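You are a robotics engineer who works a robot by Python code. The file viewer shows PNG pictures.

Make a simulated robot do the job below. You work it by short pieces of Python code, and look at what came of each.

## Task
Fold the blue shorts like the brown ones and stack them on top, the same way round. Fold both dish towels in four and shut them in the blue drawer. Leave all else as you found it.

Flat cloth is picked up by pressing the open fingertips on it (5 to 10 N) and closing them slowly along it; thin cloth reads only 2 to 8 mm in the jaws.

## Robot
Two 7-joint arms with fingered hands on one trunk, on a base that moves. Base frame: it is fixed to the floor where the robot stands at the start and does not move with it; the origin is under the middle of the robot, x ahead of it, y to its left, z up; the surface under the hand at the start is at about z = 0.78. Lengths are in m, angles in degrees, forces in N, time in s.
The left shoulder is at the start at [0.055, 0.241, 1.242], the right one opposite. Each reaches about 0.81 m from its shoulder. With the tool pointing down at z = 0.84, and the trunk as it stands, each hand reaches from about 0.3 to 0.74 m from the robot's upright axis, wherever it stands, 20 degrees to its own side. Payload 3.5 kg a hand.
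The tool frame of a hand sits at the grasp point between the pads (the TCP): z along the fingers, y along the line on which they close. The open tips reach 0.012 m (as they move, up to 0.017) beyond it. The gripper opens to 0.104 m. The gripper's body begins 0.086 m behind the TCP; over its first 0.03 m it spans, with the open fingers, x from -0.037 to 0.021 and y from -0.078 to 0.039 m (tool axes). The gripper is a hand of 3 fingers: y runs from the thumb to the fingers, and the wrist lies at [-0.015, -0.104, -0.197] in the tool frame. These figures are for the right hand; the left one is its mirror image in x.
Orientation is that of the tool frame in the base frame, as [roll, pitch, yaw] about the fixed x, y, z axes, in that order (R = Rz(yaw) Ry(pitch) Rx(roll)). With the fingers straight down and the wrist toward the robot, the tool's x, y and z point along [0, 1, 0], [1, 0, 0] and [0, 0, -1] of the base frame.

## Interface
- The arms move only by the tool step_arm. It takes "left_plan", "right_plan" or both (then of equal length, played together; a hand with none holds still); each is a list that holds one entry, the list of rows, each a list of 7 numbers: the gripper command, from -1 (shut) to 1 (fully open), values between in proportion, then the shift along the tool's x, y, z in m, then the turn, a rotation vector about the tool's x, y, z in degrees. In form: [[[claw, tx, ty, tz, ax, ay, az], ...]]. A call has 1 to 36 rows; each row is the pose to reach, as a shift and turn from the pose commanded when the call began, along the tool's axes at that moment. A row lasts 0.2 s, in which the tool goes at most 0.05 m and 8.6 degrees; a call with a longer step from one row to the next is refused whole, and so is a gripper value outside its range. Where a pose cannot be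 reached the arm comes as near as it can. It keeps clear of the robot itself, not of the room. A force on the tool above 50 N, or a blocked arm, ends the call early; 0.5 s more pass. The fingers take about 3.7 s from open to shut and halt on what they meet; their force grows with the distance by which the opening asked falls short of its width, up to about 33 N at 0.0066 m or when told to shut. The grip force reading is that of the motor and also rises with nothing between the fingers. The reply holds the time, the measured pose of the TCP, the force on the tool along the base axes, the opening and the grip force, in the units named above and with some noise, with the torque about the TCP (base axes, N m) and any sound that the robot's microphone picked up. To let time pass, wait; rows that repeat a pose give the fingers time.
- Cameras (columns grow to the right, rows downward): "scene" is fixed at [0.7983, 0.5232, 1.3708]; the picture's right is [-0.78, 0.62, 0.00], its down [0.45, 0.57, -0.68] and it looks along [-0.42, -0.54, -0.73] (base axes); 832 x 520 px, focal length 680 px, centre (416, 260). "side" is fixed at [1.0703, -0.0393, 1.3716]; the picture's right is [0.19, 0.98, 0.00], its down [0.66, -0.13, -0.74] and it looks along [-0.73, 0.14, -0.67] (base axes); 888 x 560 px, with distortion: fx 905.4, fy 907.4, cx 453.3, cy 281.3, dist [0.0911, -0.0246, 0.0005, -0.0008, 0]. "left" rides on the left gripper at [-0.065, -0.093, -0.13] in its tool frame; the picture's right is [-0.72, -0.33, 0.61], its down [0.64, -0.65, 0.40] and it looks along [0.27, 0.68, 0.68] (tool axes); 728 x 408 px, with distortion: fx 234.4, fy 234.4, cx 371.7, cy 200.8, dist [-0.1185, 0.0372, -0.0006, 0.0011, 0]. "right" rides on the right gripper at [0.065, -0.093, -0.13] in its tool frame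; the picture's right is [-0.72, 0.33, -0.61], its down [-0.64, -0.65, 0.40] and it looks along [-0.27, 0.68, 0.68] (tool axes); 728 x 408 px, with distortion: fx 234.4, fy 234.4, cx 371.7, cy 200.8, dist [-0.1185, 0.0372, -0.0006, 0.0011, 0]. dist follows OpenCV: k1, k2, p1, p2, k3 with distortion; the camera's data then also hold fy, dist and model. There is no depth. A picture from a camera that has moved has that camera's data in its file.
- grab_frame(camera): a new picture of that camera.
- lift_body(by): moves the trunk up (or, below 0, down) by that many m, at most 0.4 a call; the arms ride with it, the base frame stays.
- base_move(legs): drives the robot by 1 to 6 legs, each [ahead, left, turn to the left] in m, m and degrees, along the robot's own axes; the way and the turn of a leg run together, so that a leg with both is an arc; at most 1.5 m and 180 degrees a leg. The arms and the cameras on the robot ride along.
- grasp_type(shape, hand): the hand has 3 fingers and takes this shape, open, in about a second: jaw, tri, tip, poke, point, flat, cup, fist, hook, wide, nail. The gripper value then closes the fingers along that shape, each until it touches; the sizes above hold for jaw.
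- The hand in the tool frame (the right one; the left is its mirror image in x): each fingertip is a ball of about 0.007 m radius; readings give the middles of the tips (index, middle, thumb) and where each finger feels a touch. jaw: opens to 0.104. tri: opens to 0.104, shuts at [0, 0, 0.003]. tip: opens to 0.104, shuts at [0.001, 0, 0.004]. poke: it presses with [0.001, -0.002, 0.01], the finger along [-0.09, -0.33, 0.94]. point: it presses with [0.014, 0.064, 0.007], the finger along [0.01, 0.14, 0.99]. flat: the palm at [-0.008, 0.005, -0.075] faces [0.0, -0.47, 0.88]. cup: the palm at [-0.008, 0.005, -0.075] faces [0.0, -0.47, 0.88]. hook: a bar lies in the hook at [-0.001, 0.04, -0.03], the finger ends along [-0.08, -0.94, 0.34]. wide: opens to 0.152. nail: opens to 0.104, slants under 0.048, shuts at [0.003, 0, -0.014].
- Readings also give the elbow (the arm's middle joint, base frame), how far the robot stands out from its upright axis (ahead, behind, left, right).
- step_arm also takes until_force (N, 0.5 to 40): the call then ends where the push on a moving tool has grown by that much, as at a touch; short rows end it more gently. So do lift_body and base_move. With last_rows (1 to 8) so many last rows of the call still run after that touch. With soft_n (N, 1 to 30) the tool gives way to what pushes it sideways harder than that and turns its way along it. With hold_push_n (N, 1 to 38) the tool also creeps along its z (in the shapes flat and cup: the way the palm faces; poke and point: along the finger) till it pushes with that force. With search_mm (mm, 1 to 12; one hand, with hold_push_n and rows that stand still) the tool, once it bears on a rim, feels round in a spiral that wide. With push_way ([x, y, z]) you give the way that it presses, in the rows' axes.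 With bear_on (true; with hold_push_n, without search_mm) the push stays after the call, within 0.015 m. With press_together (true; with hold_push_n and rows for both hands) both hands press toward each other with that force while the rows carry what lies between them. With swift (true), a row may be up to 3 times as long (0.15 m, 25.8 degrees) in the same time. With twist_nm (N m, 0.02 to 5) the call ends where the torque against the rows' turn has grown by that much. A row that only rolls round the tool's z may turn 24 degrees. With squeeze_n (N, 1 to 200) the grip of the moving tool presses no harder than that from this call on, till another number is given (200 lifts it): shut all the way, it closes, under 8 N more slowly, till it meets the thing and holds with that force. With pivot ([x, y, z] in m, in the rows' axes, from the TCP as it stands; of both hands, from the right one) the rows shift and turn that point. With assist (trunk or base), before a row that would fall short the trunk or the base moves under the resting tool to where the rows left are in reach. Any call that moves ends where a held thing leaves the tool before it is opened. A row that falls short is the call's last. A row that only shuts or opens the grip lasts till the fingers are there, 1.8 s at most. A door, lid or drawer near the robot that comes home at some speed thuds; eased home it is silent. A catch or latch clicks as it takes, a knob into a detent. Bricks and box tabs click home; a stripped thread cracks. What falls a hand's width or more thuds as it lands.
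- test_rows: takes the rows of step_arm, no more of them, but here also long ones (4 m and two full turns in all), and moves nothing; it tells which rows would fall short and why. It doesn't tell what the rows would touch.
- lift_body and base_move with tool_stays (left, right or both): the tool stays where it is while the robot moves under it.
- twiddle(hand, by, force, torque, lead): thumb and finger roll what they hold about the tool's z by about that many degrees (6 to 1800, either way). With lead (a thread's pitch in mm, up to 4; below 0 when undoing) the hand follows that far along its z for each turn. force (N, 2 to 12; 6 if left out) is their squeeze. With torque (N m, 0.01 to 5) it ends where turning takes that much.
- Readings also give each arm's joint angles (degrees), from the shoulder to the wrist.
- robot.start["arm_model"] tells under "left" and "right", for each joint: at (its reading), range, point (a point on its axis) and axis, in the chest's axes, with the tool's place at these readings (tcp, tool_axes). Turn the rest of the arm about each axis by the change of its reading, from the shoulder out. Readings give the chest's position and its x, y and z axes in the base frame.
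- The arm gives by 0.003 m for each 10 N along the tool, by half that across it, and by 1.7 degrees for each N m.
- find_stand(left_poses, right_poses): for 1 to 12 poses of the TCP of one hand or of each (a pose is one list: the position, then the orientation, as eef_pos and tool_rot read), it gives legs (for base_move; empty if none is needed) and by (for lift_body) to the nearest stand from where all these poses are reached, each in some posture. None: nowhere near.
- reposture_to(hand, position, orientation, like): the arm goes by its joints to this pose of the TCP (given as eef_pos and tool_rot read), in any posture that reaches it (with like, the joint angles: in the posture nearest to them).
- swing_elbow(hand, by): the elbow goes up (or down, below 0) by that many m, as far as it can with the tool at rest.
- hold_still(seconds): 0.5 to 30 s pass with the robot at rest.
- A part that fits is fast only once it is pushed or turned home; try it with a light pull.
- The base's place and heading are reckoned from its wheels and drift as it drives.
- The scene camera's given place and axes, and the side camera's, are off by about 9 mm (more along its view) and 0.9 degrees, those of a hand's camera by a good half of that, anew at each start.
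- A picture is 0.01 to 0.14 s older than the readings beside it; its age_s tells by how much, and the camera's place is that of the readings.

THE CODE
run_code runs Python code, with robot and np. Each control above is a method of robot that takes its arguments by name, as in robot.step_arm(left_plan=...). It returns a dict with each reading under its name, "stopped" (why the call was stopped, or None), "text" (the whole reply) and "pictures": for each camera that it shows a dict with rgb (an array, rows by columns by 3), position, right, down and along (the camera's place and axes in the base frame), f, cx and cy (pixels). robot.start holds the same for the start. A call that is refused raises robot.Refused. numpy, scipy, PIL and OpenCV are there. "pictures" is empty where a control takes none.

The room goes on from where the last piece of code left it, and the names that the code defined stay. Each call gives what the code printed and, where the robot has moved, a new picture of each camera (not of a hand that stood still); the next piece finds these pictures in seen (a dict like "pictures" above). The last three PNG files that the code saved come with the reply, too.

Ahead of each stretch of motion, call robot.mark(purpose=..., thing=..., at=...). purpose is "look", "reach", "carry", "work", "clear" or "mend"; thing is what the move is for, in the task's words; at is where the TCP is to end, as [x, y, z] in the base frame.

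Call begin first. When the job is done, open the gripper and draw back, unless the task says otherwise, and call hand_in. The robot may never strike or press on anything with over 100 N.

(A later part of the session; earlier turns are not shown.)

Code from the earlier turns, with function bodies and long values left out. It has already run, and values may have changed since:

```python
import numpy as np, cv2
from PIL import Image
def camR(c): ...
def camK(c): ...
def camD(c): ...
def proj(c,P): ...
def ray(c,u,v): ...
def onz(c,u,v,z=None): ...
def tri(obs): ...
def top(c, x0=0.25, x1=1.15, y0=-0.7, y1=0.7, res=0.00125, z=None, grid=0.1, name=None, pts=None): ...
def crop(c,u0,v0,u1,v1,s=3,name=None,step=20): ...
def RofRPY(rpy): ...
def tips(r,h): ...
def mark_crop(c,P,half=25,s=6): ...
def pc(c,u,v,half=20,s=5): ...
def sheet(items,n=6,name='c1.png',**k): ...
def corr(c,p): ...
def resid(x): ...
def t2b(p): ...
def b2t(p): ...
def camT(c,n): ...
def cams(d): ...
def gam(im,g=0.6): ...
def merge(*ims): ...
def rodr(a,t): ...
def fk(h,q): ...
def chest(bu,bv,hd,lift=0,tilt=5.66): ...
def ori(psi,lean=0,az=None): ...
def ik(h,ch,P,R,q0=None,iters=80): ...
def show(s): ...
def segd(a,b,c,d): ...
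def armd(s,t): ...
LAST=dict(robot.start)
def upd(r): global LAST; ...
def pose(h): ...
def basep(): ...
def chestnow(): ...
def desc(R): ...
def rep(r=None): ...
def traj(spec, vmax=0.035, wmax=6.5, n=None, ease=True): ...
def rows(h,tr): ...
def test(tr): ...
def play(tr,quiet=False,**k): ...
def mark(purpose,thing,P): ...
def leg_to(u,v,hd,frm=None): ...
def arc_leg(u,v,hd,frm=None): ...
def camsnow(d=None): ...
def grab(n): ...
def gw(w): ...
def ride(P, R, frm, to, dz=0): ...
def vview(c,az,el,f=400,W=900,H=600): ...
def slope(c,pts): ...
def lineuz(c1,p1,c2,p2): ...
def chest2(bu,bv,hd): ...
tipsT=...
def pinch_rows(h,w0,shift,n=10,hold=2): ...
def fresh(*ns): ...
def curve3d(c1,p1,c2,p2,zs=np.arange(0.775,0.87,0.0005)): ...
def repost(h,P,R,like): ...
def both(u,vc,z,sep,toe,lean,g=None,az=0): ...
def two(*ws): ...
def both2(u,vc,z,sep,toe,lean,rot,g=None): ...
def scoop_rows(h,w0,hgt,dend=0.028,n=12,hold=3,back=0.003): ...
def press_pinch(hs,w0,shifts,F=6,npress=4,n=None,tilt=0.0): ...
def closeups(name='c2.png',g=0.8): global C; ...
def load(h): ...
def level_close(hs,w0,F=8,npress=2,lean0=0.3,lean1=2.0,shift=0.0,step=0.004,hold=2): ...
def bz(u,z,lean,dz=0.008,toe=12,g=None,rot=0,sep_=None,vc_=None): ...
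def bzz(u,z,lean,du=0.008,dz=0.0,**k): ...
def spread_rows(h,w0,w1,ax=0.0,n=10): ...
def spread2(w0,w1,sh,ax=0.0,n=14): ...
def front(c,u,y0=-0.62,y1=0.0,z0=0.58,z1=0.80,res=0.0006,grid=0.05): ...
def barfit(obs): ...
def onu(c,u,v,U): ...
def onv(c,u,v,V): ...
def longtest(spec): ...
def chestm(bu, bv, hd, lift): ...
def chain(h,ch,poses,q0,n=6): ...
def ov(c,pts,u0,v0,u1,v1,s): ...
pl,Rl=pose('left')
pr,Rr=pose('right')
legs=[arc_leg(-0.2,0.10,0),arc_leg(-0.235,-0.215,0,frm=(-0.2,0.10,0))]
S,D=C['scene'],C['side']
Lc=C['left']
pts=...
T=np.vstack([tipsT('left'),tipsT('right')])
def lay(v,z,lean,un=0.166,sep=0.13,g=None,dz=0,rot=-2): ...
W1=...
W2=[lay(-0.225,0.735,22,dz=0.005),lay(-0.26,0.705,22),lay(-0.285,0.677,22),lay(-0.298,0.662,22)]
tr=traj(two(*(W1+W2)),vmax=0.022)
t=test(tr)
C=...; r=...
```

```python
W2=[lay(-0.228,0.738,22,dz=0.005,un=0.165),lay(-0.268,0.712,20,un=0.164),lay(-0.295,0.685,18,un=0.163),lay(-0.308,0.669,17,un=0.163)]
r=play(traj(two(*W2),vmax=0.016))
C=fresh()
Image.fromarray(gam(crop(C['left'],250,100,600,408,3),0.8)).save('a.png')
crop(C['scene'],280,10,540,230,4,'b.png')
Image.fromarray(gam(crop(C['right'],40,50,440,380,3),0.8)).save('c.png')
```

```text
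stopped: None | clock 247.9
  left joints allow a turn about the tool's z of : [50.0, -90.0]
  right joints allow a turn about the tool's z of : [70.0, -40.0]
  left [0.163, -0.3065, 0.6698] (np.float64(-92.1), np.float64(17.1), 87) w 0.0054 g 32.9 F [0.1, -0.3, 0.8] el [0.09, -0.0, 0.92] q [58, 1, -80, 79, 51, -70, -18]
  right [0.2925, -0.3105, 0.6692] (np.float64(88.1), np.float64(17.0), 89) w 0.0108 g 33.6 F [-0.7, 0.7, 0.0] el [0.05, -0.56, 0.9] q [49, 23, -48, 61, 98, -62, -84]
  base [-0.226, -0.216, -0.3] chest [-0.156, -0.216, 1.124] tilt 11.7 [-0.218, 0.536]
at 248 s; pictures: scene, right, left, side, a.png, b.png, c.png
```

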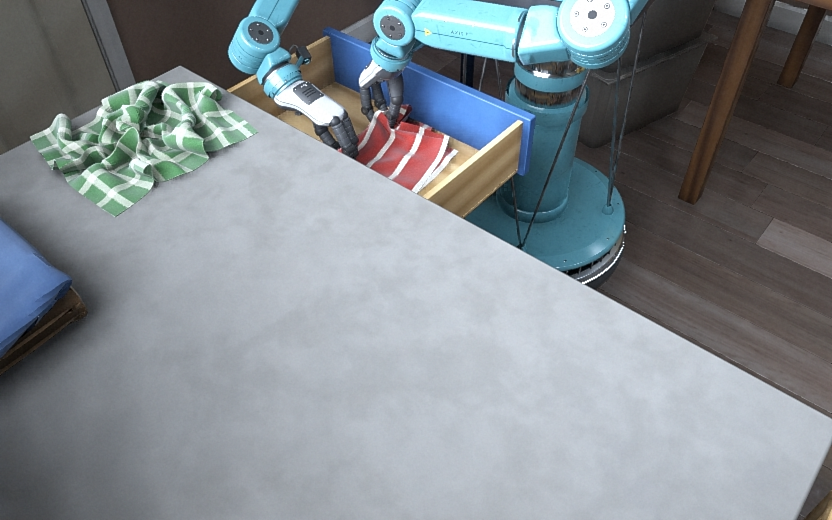

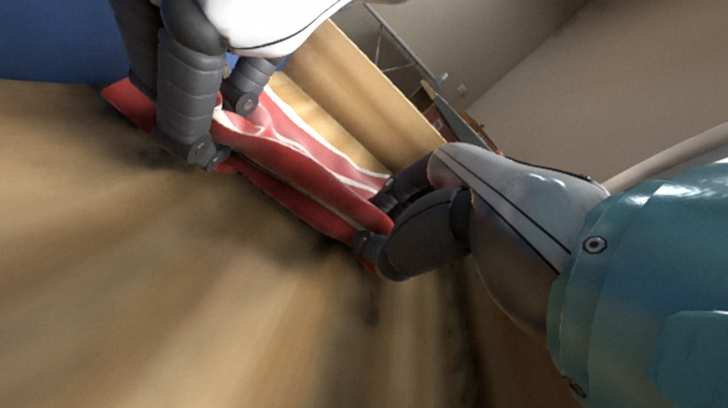

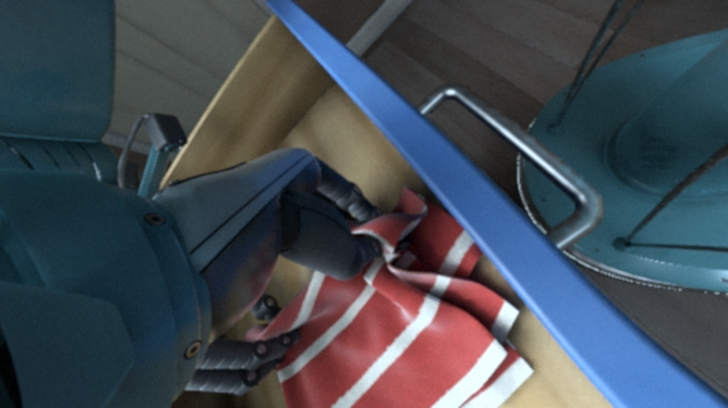

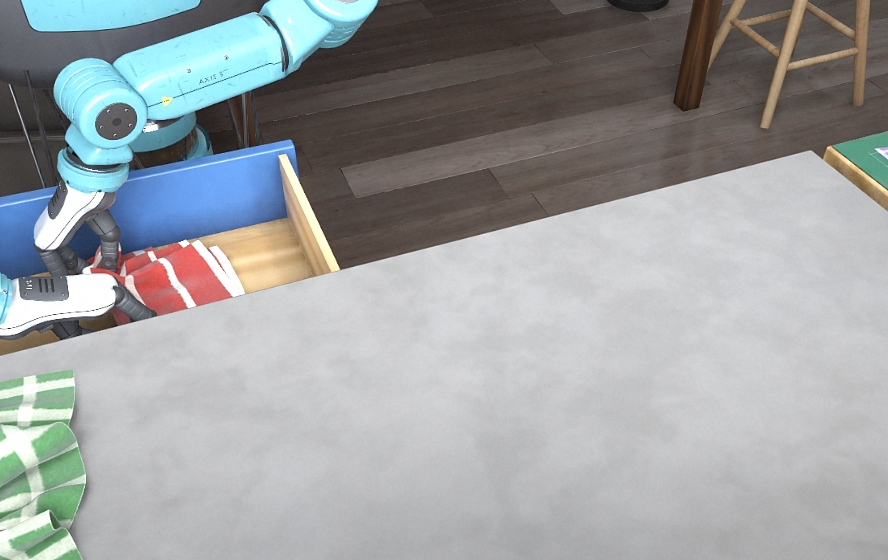

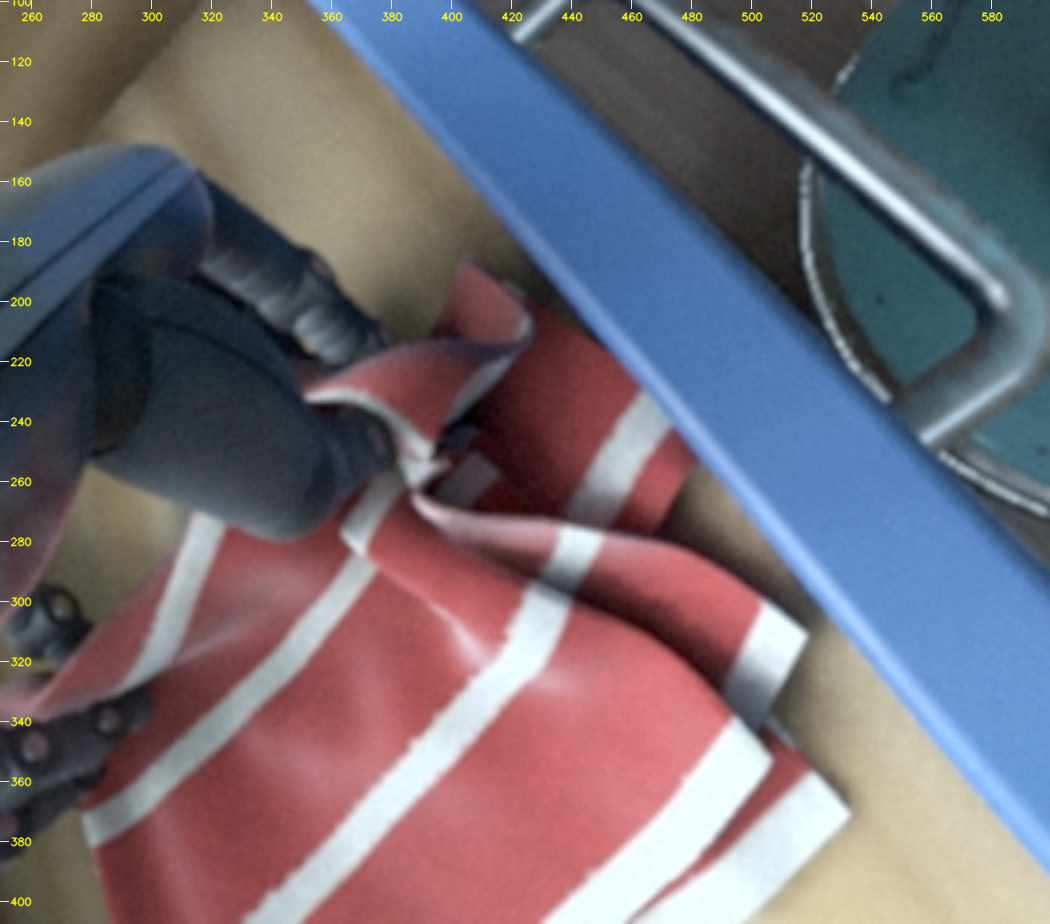

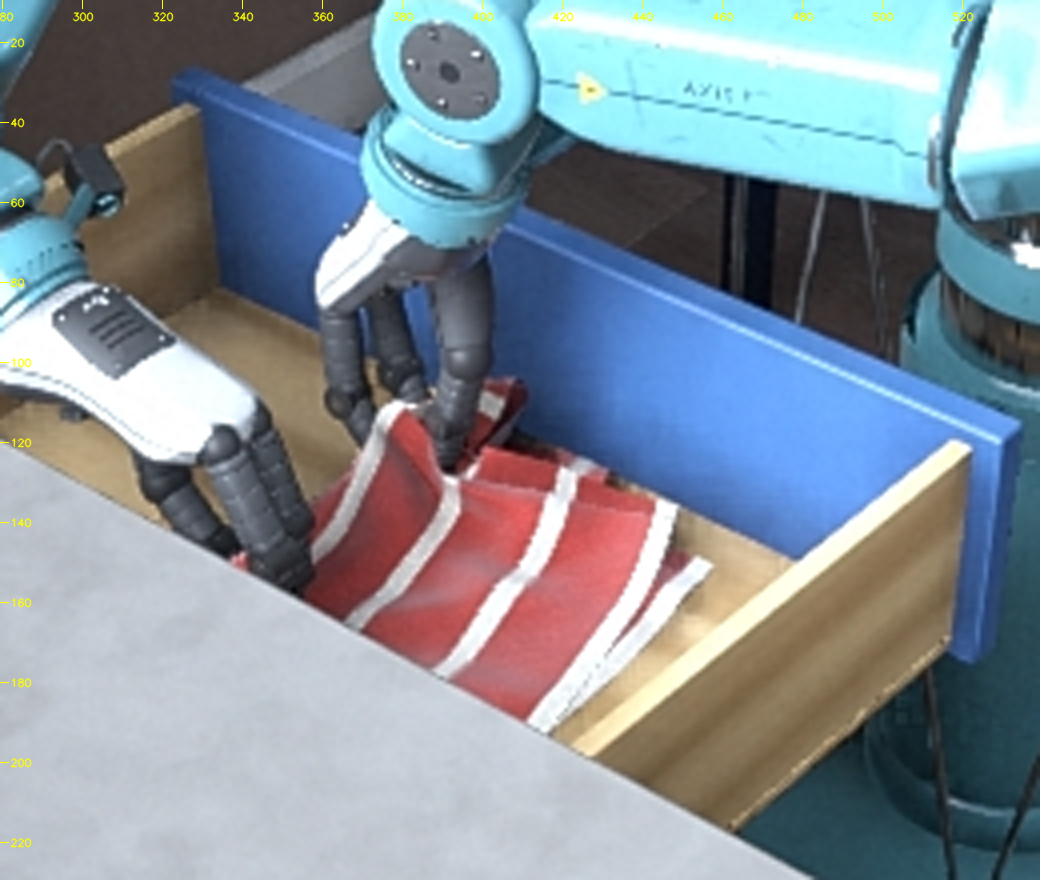

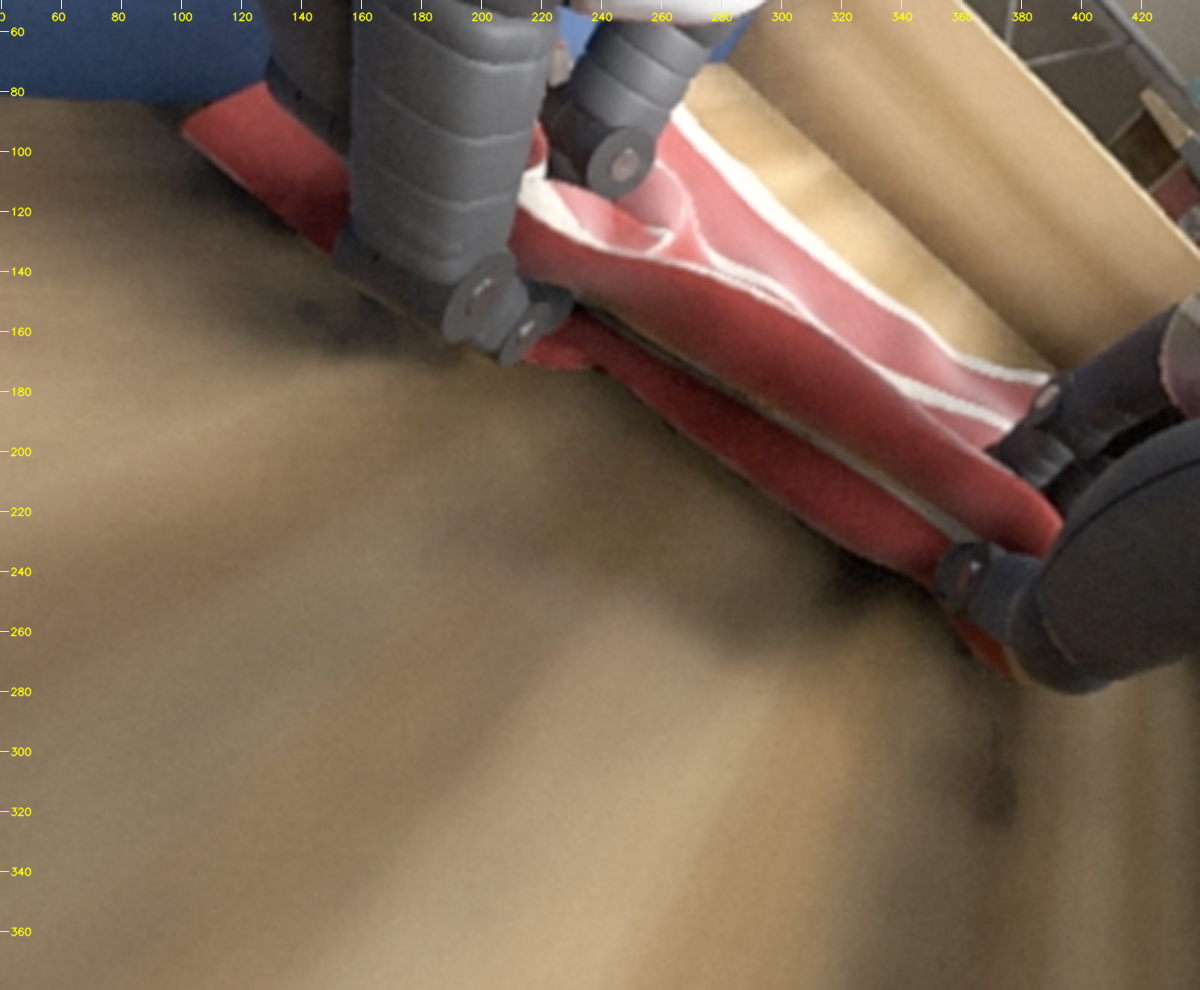

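```python
S,D,Lc,Rc=C['scene'],C['side'],C['left'],C['right']
print('bottom corner',onz(Lc,482,252,0.647).round(3),'bulge',tri([(Lc,405,187),(Rc,101,93)]))
print('top corner',tri([(Lc,518,311),(S,448,135)]),'2nd',tri([(Lc,533,370),(S,457,150)]))
W3=[lay(-0.335,0.682,14,un=0.166),lay(-0.375,0.684,9,un=0.168),lay(-0.41,0.675,5,un=0.168),lay(-0.425,0.666,4,un=0.168)]
tr=traj(two(*(W3+[lay(-0.46,0.668,3,un=0.168),lay(-0.46,0.80,3,un=0.168)])),vmax=0.02); t=test(tr)
ch=chestnow(); qL=np.array(LAST['left_joint angles']); qR=np.array(LAST['right_joint angles'])
W=W3+[lay(-0.46,0.668,3,un=0.168)]
a=chain('left',ch,[w[0][:2] for w in W],qL); b=chain('right',ch,[w[1][:2] for w in W],qR)
for s in a+b: print(show(s))
```

```text
bottom corner [ 0.11  -0.262  0.647] bulge (array([ 0.120122  , -0.33452976,  0.65910419]), [0.0006691732894378569, 0.0006691732894378761])
top corner (array([ 0.11615601, -0.22240155,  0.65802526]), [0.0006113556011449021, 0.0006113556011449663]) 2nd (array([ 0.1323278 , -0.19060689,  0.65045866]), [0.0001341677624440823, 0.00013416776244396897])
18 rows: every row is in reach
left fingertips at the last pose, as now bent (base frame): [[0.25, -0.43, 0.797], [0.269, -0.43, 0.795], [0.26, -0.422, 0.802]]
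right fingertips at the last pose, as now bent (base frame): [[0.37, -0.386, 0.797], [0.388, -0.385, 0.797], [0.378, -0.401, 0.801]]
err 0.000 q [59, -2, -79, 76, 53, -68, -19] el [0.09, -0.02, 0.92] wr [0.18, -0.28, 0.9]
err 0.000 q [58, -7, -78, 70, 53, -63, -22] el [0.08, -0.04, 0.92] wr [0.19, -0.3, 0.9]
err 0.000 q [57, -12, -77, 61, 55, -57, -26] el [0.07, -0.07, 0.92] wr [0.19, -0.32, 0.88]
err 0.000 q [56, -15, -77, 55, 56, -54, -29] el [0.07, -0.08, 0.92] wr [0.19, -0.33, 0.87]
err 0.000 q [64, -23, -90, 42, 72, -45, -30] el [0.08, -0.12, 0.96] wr [0.19, -0.36, 0.87]
err 0.000 q [50, 27, -48, 64, 97, -64, -81] el [0.05, -0.58, 0.91] wr [0.31, -0.49, 0.85]
err 0.000 q [52, 31, -49, 66, 95, -66, -79] el [0.05, -0.6, 0.93] wr [0.31, -0.51, 0.86]
err 0.000 q [52, 33, -50, 64, 93, -67, -81] el [0.05, -0.61, 0.93] wr [0.31, -0.53, 0.86]
err 0.000 q [52, 33, -50, 62, 94, -68, -83] el [0.05, -0.61, 0.93] wr [0.31, -0.55, 0.86]
err 0.000 q [53, 36, -49, 60, 95, -70, -87] el [0.04, -0.62, 0.94] wr [0.31, -0.58, 0.86]
at 248 s; pictures: scene, side
```

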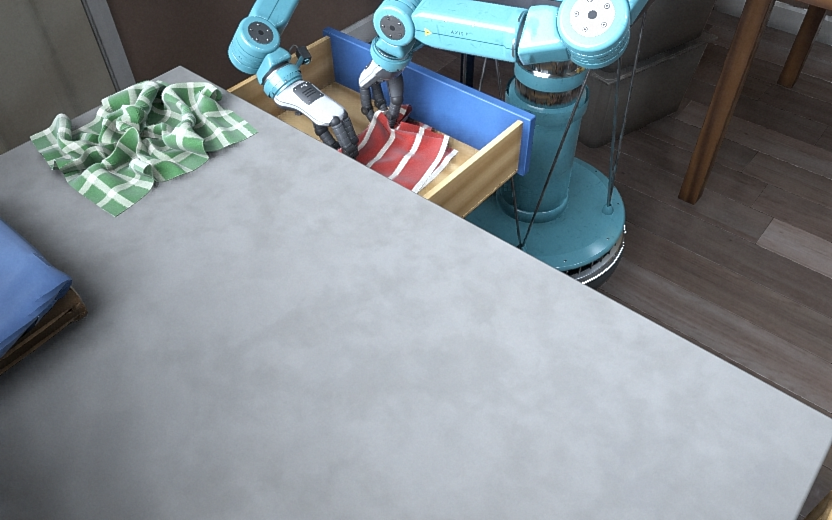

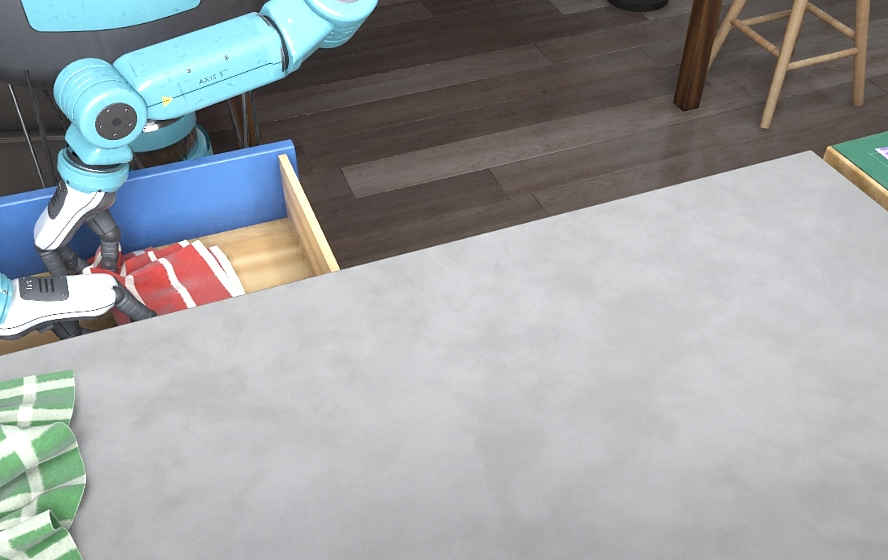

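```python
W3=[lay(-0.335,0.684,14,un=0.168),lay(-0.375,0.688,9,un=0.173),lay(-0.41,0.68,6,un=0.175),lay(-0.428,0.666,5,un=0.175)]
mark('carry','red dish towel',W3[-1][1][0])
r=play(traj(two(*W3),vmax=0.016))
C=fresh()
Image.fromarray(gam(crop(C['left'],250,100,600,408,3),0.8)).save('a.png')
crop(C['scene'],240,10,500,230,4,'b.png')
Image.fromarray(gam(crop(C['right'],40,50,440,380,3),0.8)).save('c.png')
```

```text
stopped: None | clock 250.5
  left joints allow a turn about the tool's z of : [10.0, -60.0]
  right joints allow a turn about the tool's z of : [70.0, -30.0]
  left [0.1757, -0.4259, 0.6665] (np.float64(-91.9), np.float64(4.8), 92) w 0.0054 g 33.3 F [-0.4, 0.9, 2.0] el [0.08, -0.09, 0.94] q [63, -17, -86, 50, 66, -49, -28]
  right [0.3047, -0.4301, 0.6666] (np.float64(87.8), np.float64(4.9), 89) w 0.0102 g 33.2 F [0.1, 0.4, 0.4] el [0.05, -0.6, 0.94] q [54, 33, -51, 58, 96, -68, -86]
  base [-0.226, -0.216, -0.3] chest [-0.156, -0.216, 1.124] tilt 11.7 [-0.218, 0.536]
at 250 s; pictures: scene, right, left, side, a.png, b.png, c.png
```

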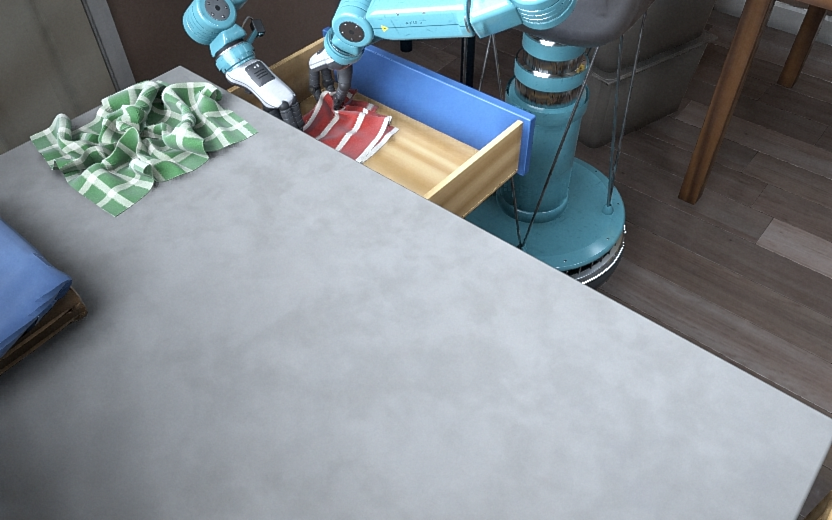

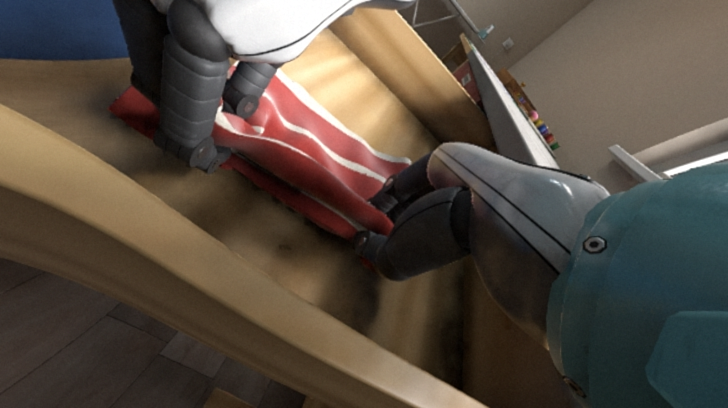

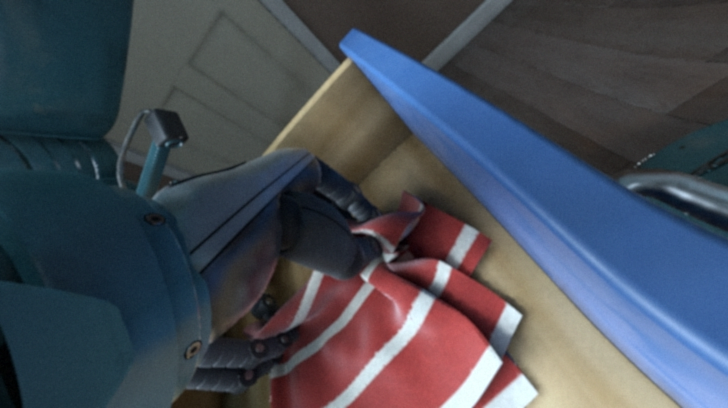

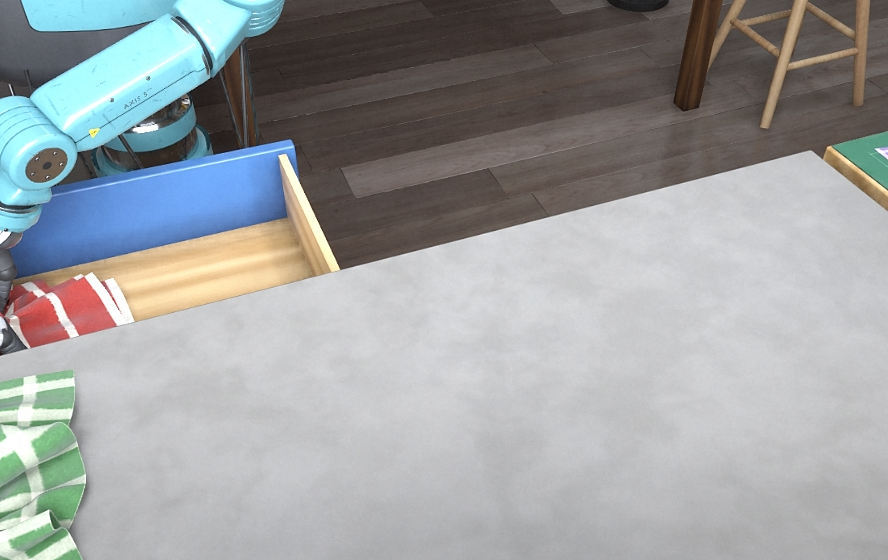

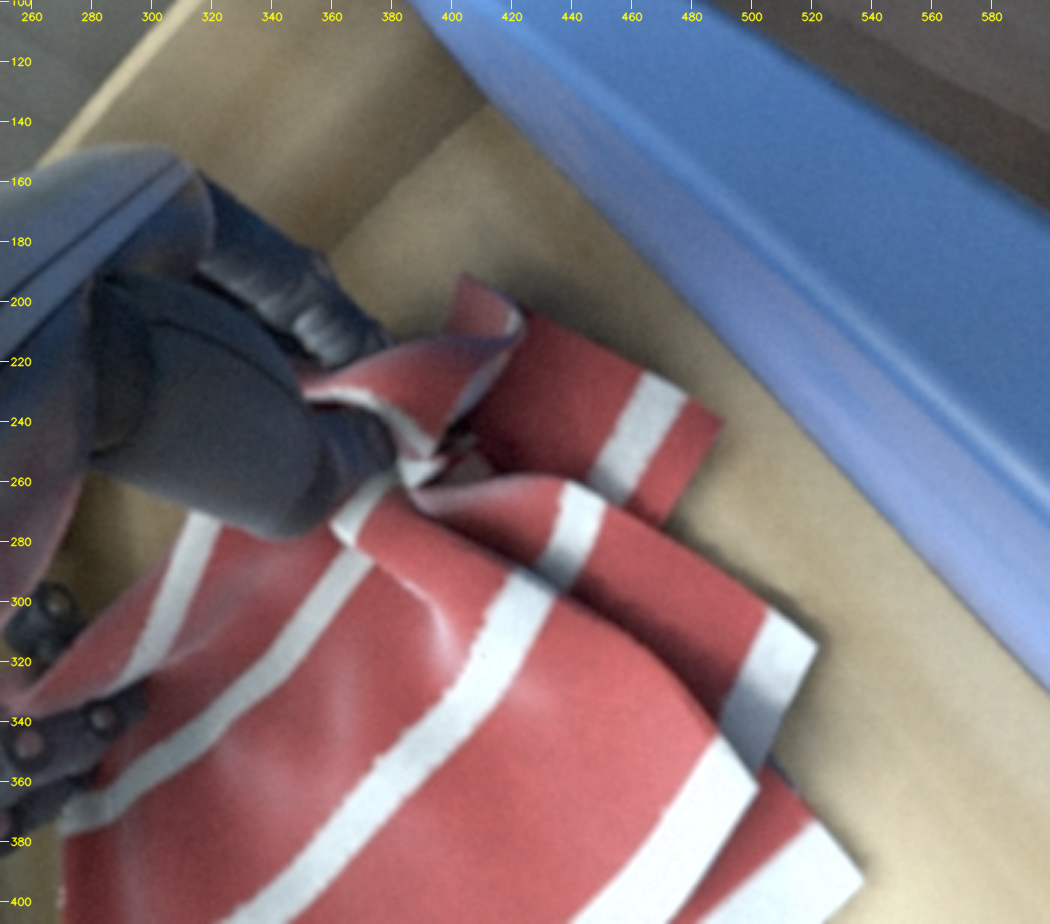

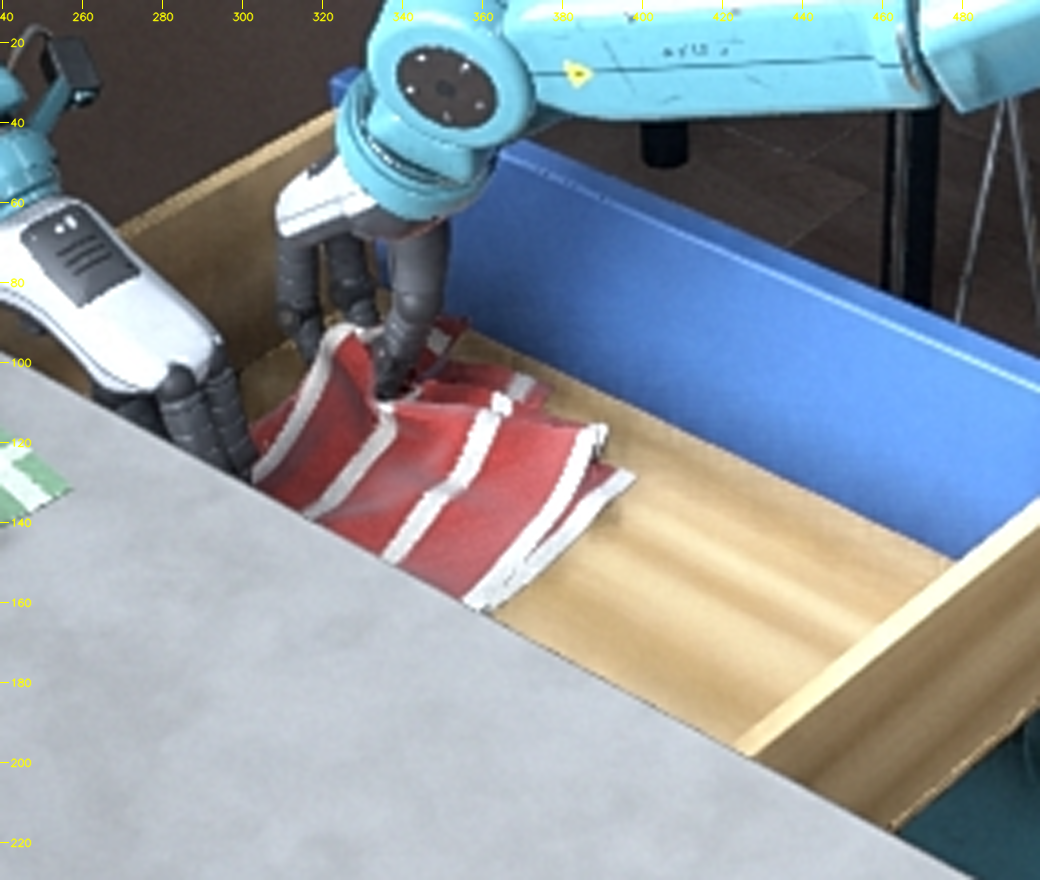

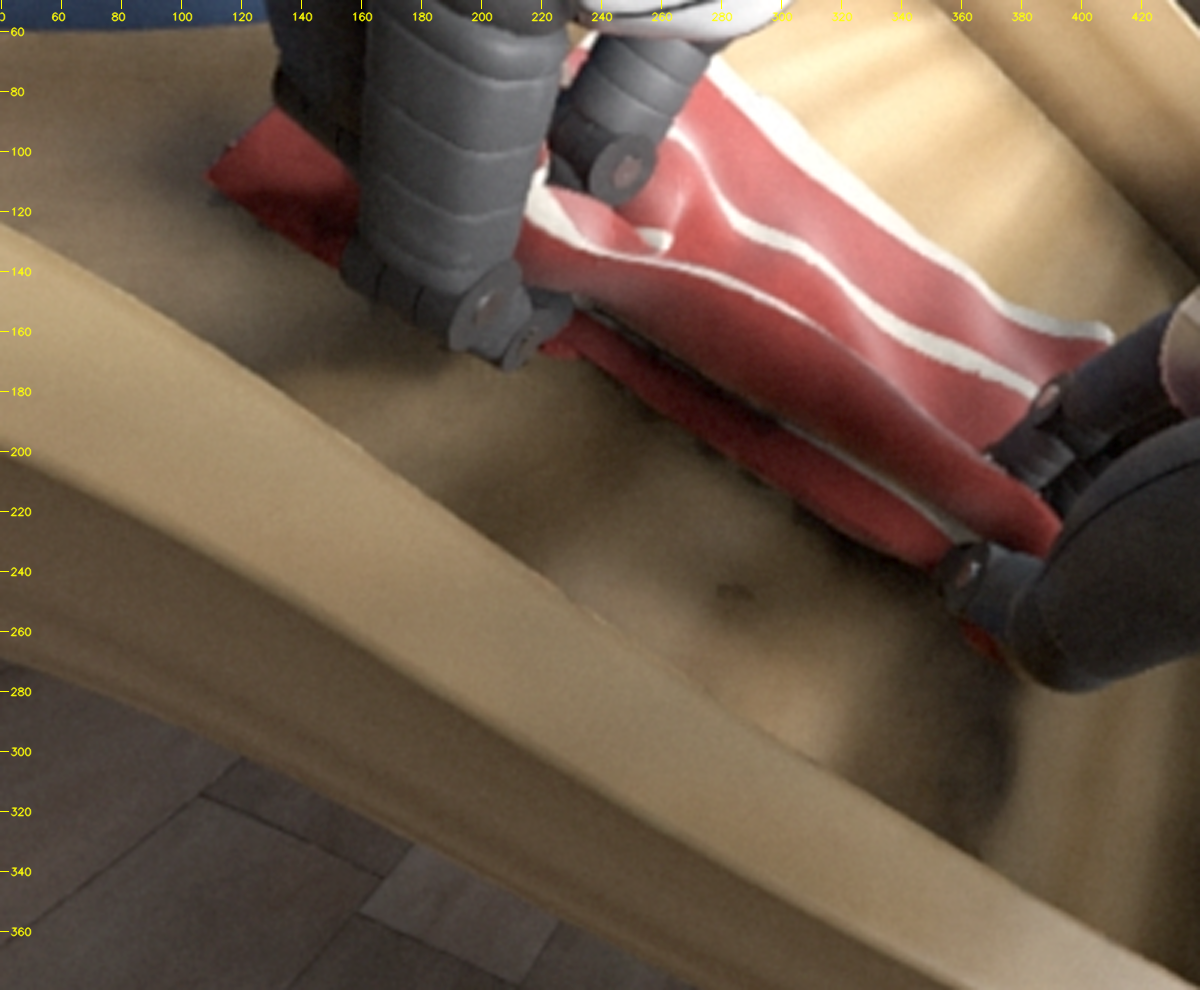

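```python
pl,Rl=pose('left'); pr,Rr=pose('right')
mark('clear','red dish towel',(0.25,-0.41,0.77))
g1=gw(0.034)
seq={'left':[(pl+[0,0,0.003],Rl,gw(0.016)),(pl+[0,0,0.005],Rl,gw(0.024)),(pl+[0,0,0.006],Rl,gw(0.03)),(pl+[0,0,0.008],Rl,g1),(pl+[0,0,0.012],Rl,g1)],
     'right':[(pr+[0,0,0.003],Rr,gw(0.018)),(pr+[0,0,0.005],Rr,gw(0.025)),(pr+[0,0,0.006],Rr,gw(0.03)),(pr+[0,0,0.008],Rr,g1),(pr+[0,0,0.012],Rr,g1)]}
r=play(seq)
if min(LAST['left_width'],LAST['right_width'])>0.018 and not r['stopped']:
    pl,Rl=pose('left'); pr,Rr=pose('right')
    tr=traj({'left':[(pl+[0,0.002,0.06],None,None),((0.19,-0.33,0.83),ori(-75,0),gw(0.05)),((0.24,-0.20,0.89),ori(-45,1),gw(0.06))],
             'right':[(pr+[0,0.002,0.06],None,None),((0.295,-0.43,0.775),ori(65,2),gw(0.055)),((0.265,-0.42,0.775),ori(30,1),gw(0.08))]},vmax=0.03,wmax=7.5)
    t=test(tr)
    if 'every row' in t['text']: r=play(tr)
C=fresh()
Image.fromarray(gam(crop(C['left'],250,50,650,408,3),0.8)).save('a.png')
crop(C['scene'],240,10,500,230,4,'b.png')
Image.fromarray(gam(crop(C['right'],40,50,500,408,3),0.8)).save('c.png')
```

```text
stopped: None | clock 252.0
  left joints allow a turn about the tool's z of : [10.0, -60.0]
  right joints allow a turn about the tool's z of : [70.0, -40.0]
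  left [0.1759, -0.4254, 0.678] (np.float64(-91.8), np.float64(4.8), 92) w 0.0354 g 14.9 F [-0.8, -0.0, -0.1] el [0.09, -0.09, 0.95] q [64, -16, -86, 54, 66, -51, -26]
  right [0.3042, -0.4303, 0.6782] (np.float64(87.7), np.float64(4.8), 89) w 0.0336 g 0.0 F [0.1, 0.4, -0.6] el [0.05, -0.61, 0.94] q [54, 34, -51, 62, 96, -69, -83]
  base [-0.226, -0.216, -0.3] chest [-0.156, -0.216, 1.124] tilt 11.7 [-0.218, 0.536]
14 rows: every row is in reach
left fingertips at the last pose, as now bent (base frame): [[0.283, -0.169, 0.889], [0.297, -0.158, 0.889], [0.266, -0.152, 0.891]]
right fingertips at the last pose, as now bent (base frame): [[0.355, -0.344, 0.771], [0.366, -0.357, 0.771], [0.322, -0.381, 0.771]]
stopped: None | clock 255.7
  left joints allow a turn about the tool's z of : [200.0, -130.0]
  right joints allow a turn about the tool's z of : [70.0, -190.0]
  left [0.2393, -0.1998, 0.8903] (np.float64(-44.9), np.float64(1.2), -50) w 0.0582 g 0.2 F [-0.2, -0.7, -0.1] el [0.12, 0.15, 1.02] q [78, 31, -71, 120, 51, -75, 40]
  right [0.2647, -0.4203, 0.7743] (np.float64(29.8), np.float64(1.3), 25) w 0.0804 g 0.1 F [0.4, 0.4, -0.5] el [-0.02, -0.68, 0.96] q [42, 52, -48, 117, 43, -60, 23]
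  base [-0.226, -0.216, -0.3] chest [-0.156, -0.216, 1.124] tilt 11.7 [-0.218, 0.536]
at 256 s; pictures: scene, right, left, side, a.png, b.png, c.png
```

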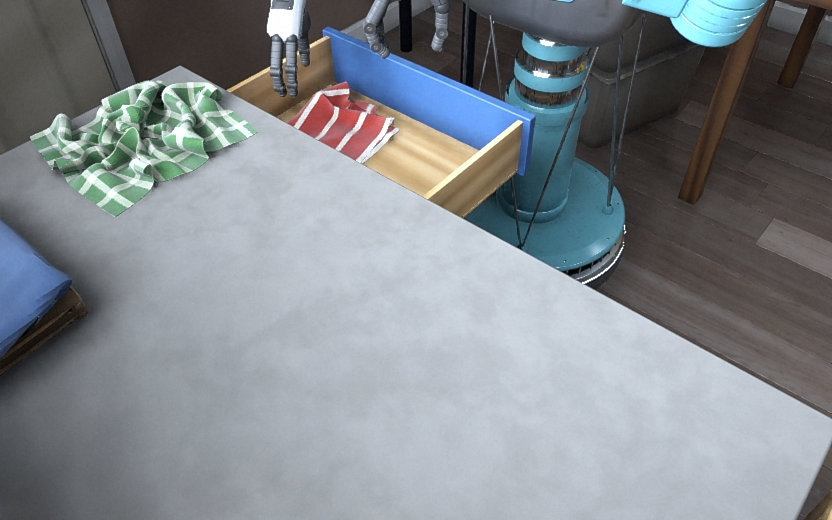

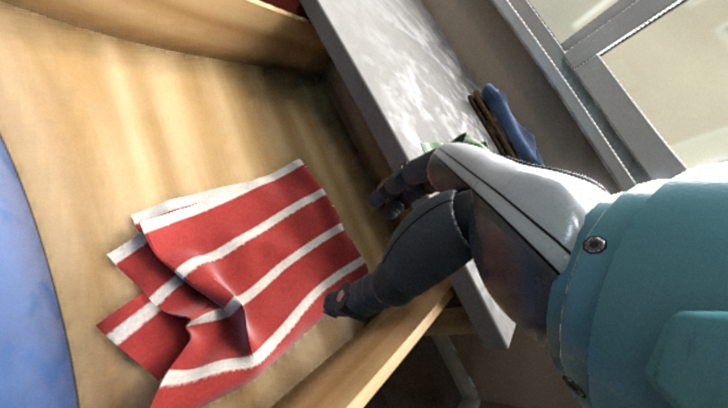

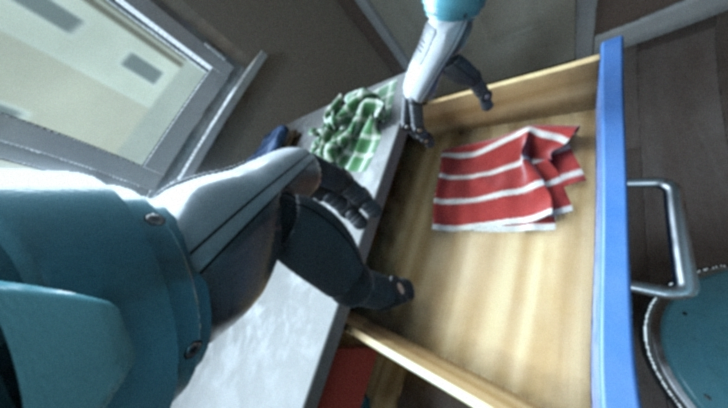

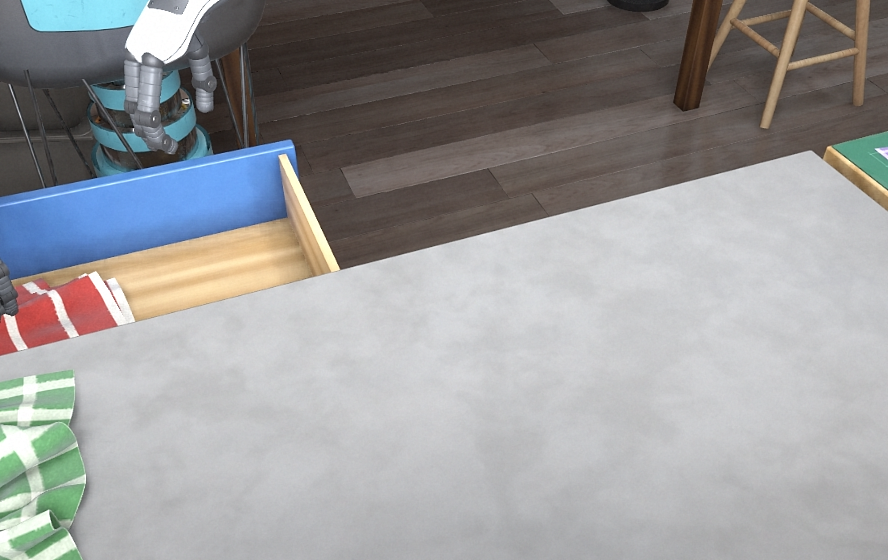

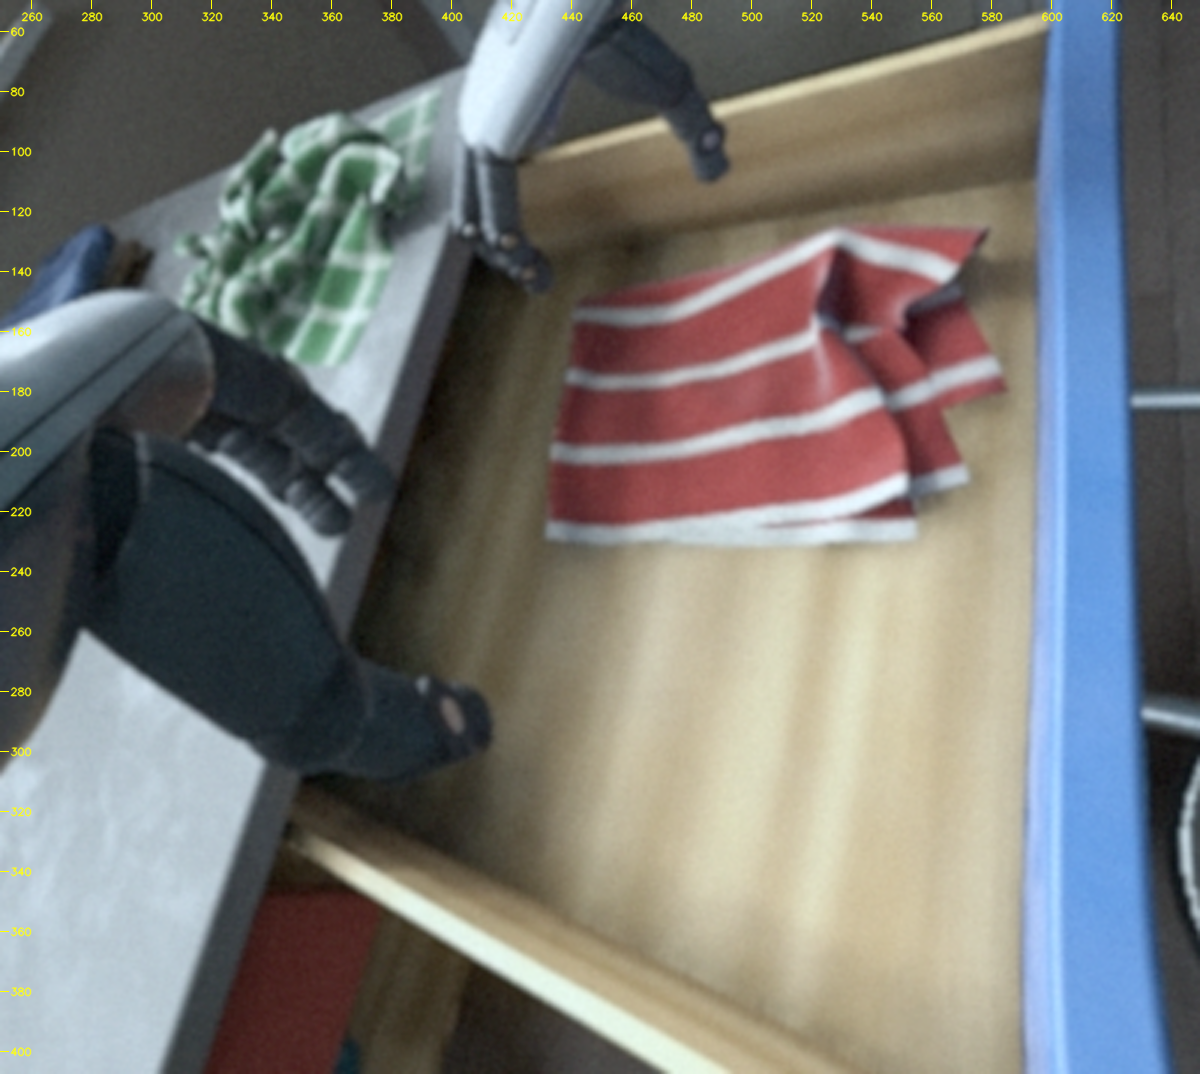

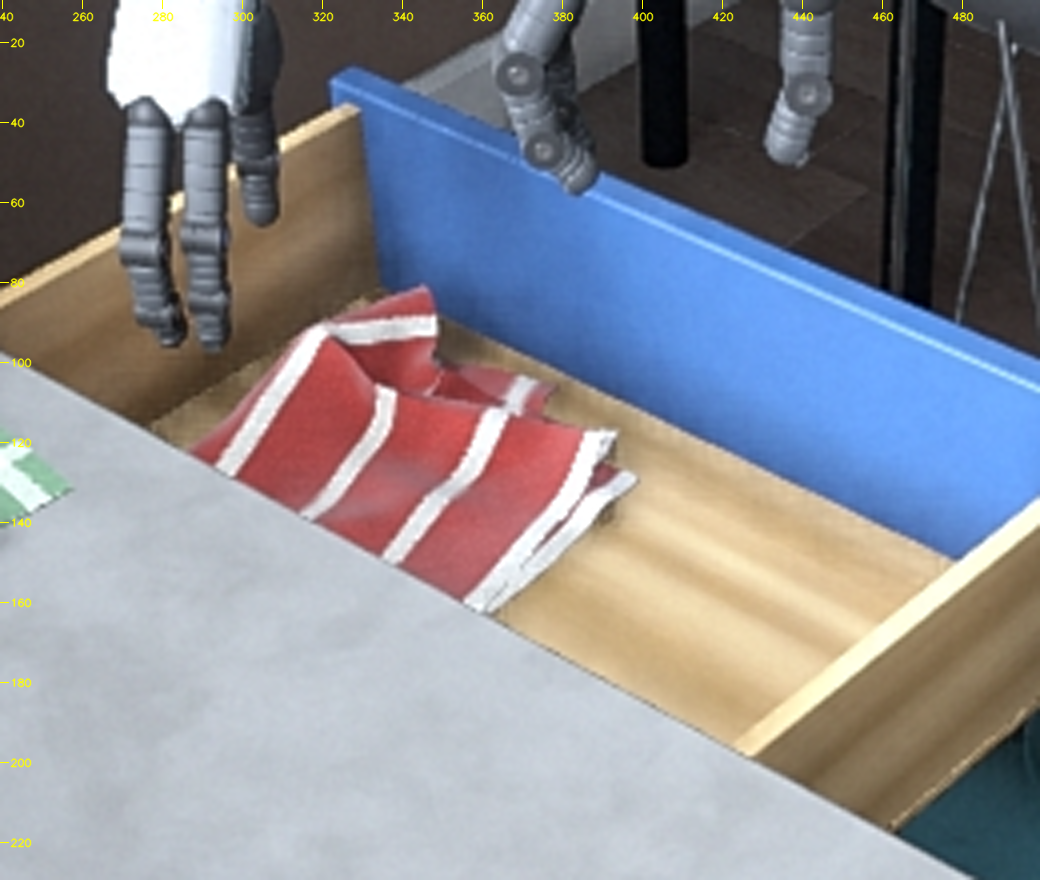

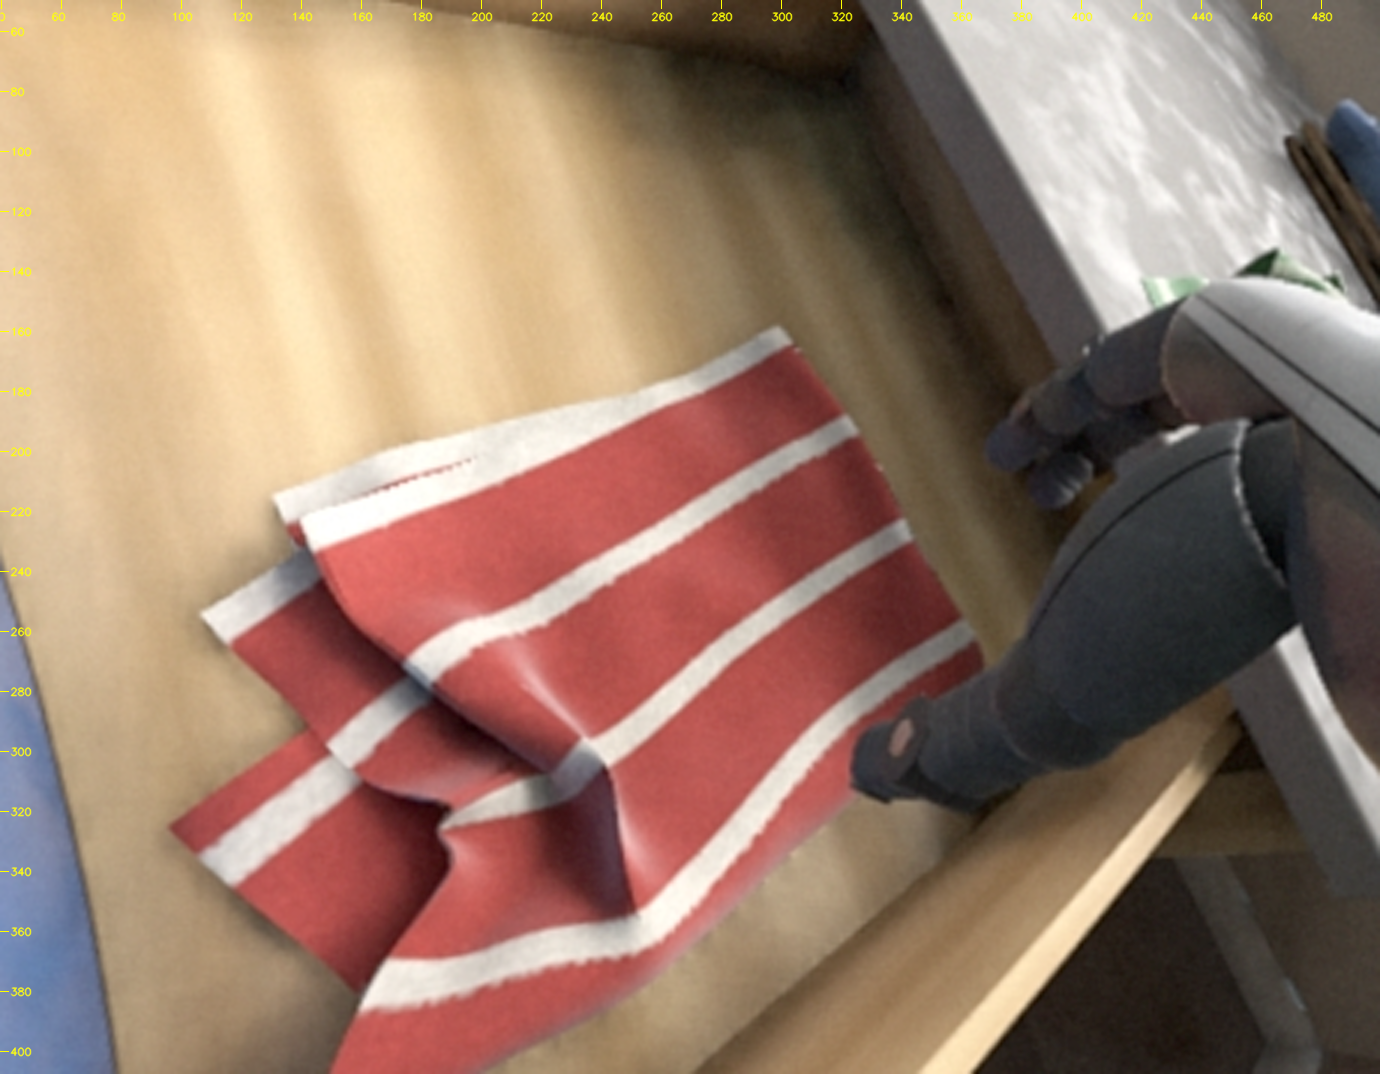

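```python
S,D,Lc,Rc=C['scene'],C['side'],C['left'],C['right']
F={'apex':[(Rc,254,360),(Lc,528,129),(S,321,92)],'crest near end':[(Lc,578,127),(S,346,81)],'stripe4 near':[(Rc,160,379),(Lc,566,141),(S,348,91)],
'kink5':[(Rc,236,301),(Lc,522,160),(S,335,107)],'stripe5 near':[(Rc,187,323),(Lc,550,160)],'c outer bottom':[(Rc,96,326),(Lc,585,179)],'c outer top':[(Rc,107,254),(Lc,572,210)],
'c inner top':[(Rc,131,215),(Lc,555,228),(S,399,129)],'ridge end':[(Rc,140,223),(Lc,551,209)],'far tip':[(Rc,299,158),(Lc,431,228)],'far stripe4':[(Rc,362,259),(Lc,441,155)]}
for k,o in F.items():
    p,e=tri(o); print(k,p.round(3),np.round(e,4))
print('back corner',onz(Rc,322,76,0.646))
a=top(Lc,0.08,0.42,-0.55,-0.2,0.0006,0.655,0.05); b=top(Rc,0.08,0.42,-0.55,-0.2,0.0006,0.655,0.05)
Image.fromarray(gam(np.hstack([a,b]),0.8)).save('a.png')
```

```text
apex [ 0.184 -0.463  0.682] [0.0018 0.0008 0.001 ]
crest near end [ 0.121 -0.461  0.673] [0.0016 0.0016]
stripe4 near [ 0.134 -0.44   0.669] [0.0047 0.0008 0.004 ]
kink5 [ 0.193 -0.415  0.672] [0.0026 0.003  0.0049]
stripe5 near [ 0.155 -0.411  0.665] [0.0006 0.0006]
c outer bottom [ 0.113 -0.383  0.652] [0.001 0.001]
c outer top [ 0.127 -0.335  0.654] [0.001 0.001]
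c inner top [ 0.147 -0.308  0.651] [0.0018 0.0009 0.0016]
ridge end [ 0.15  -0.326  0.678] [0.0008 0.0008]
far tip [ 0.323 -0.287  0.672] [0.0024 0.0024]
far stripe4 [ 0.338 -0.44   0.673] [0.0008 0.0008]
back corner [ 0.47850796 -0.095015    0.646     ]
at 256 s; pictures: a.png
```

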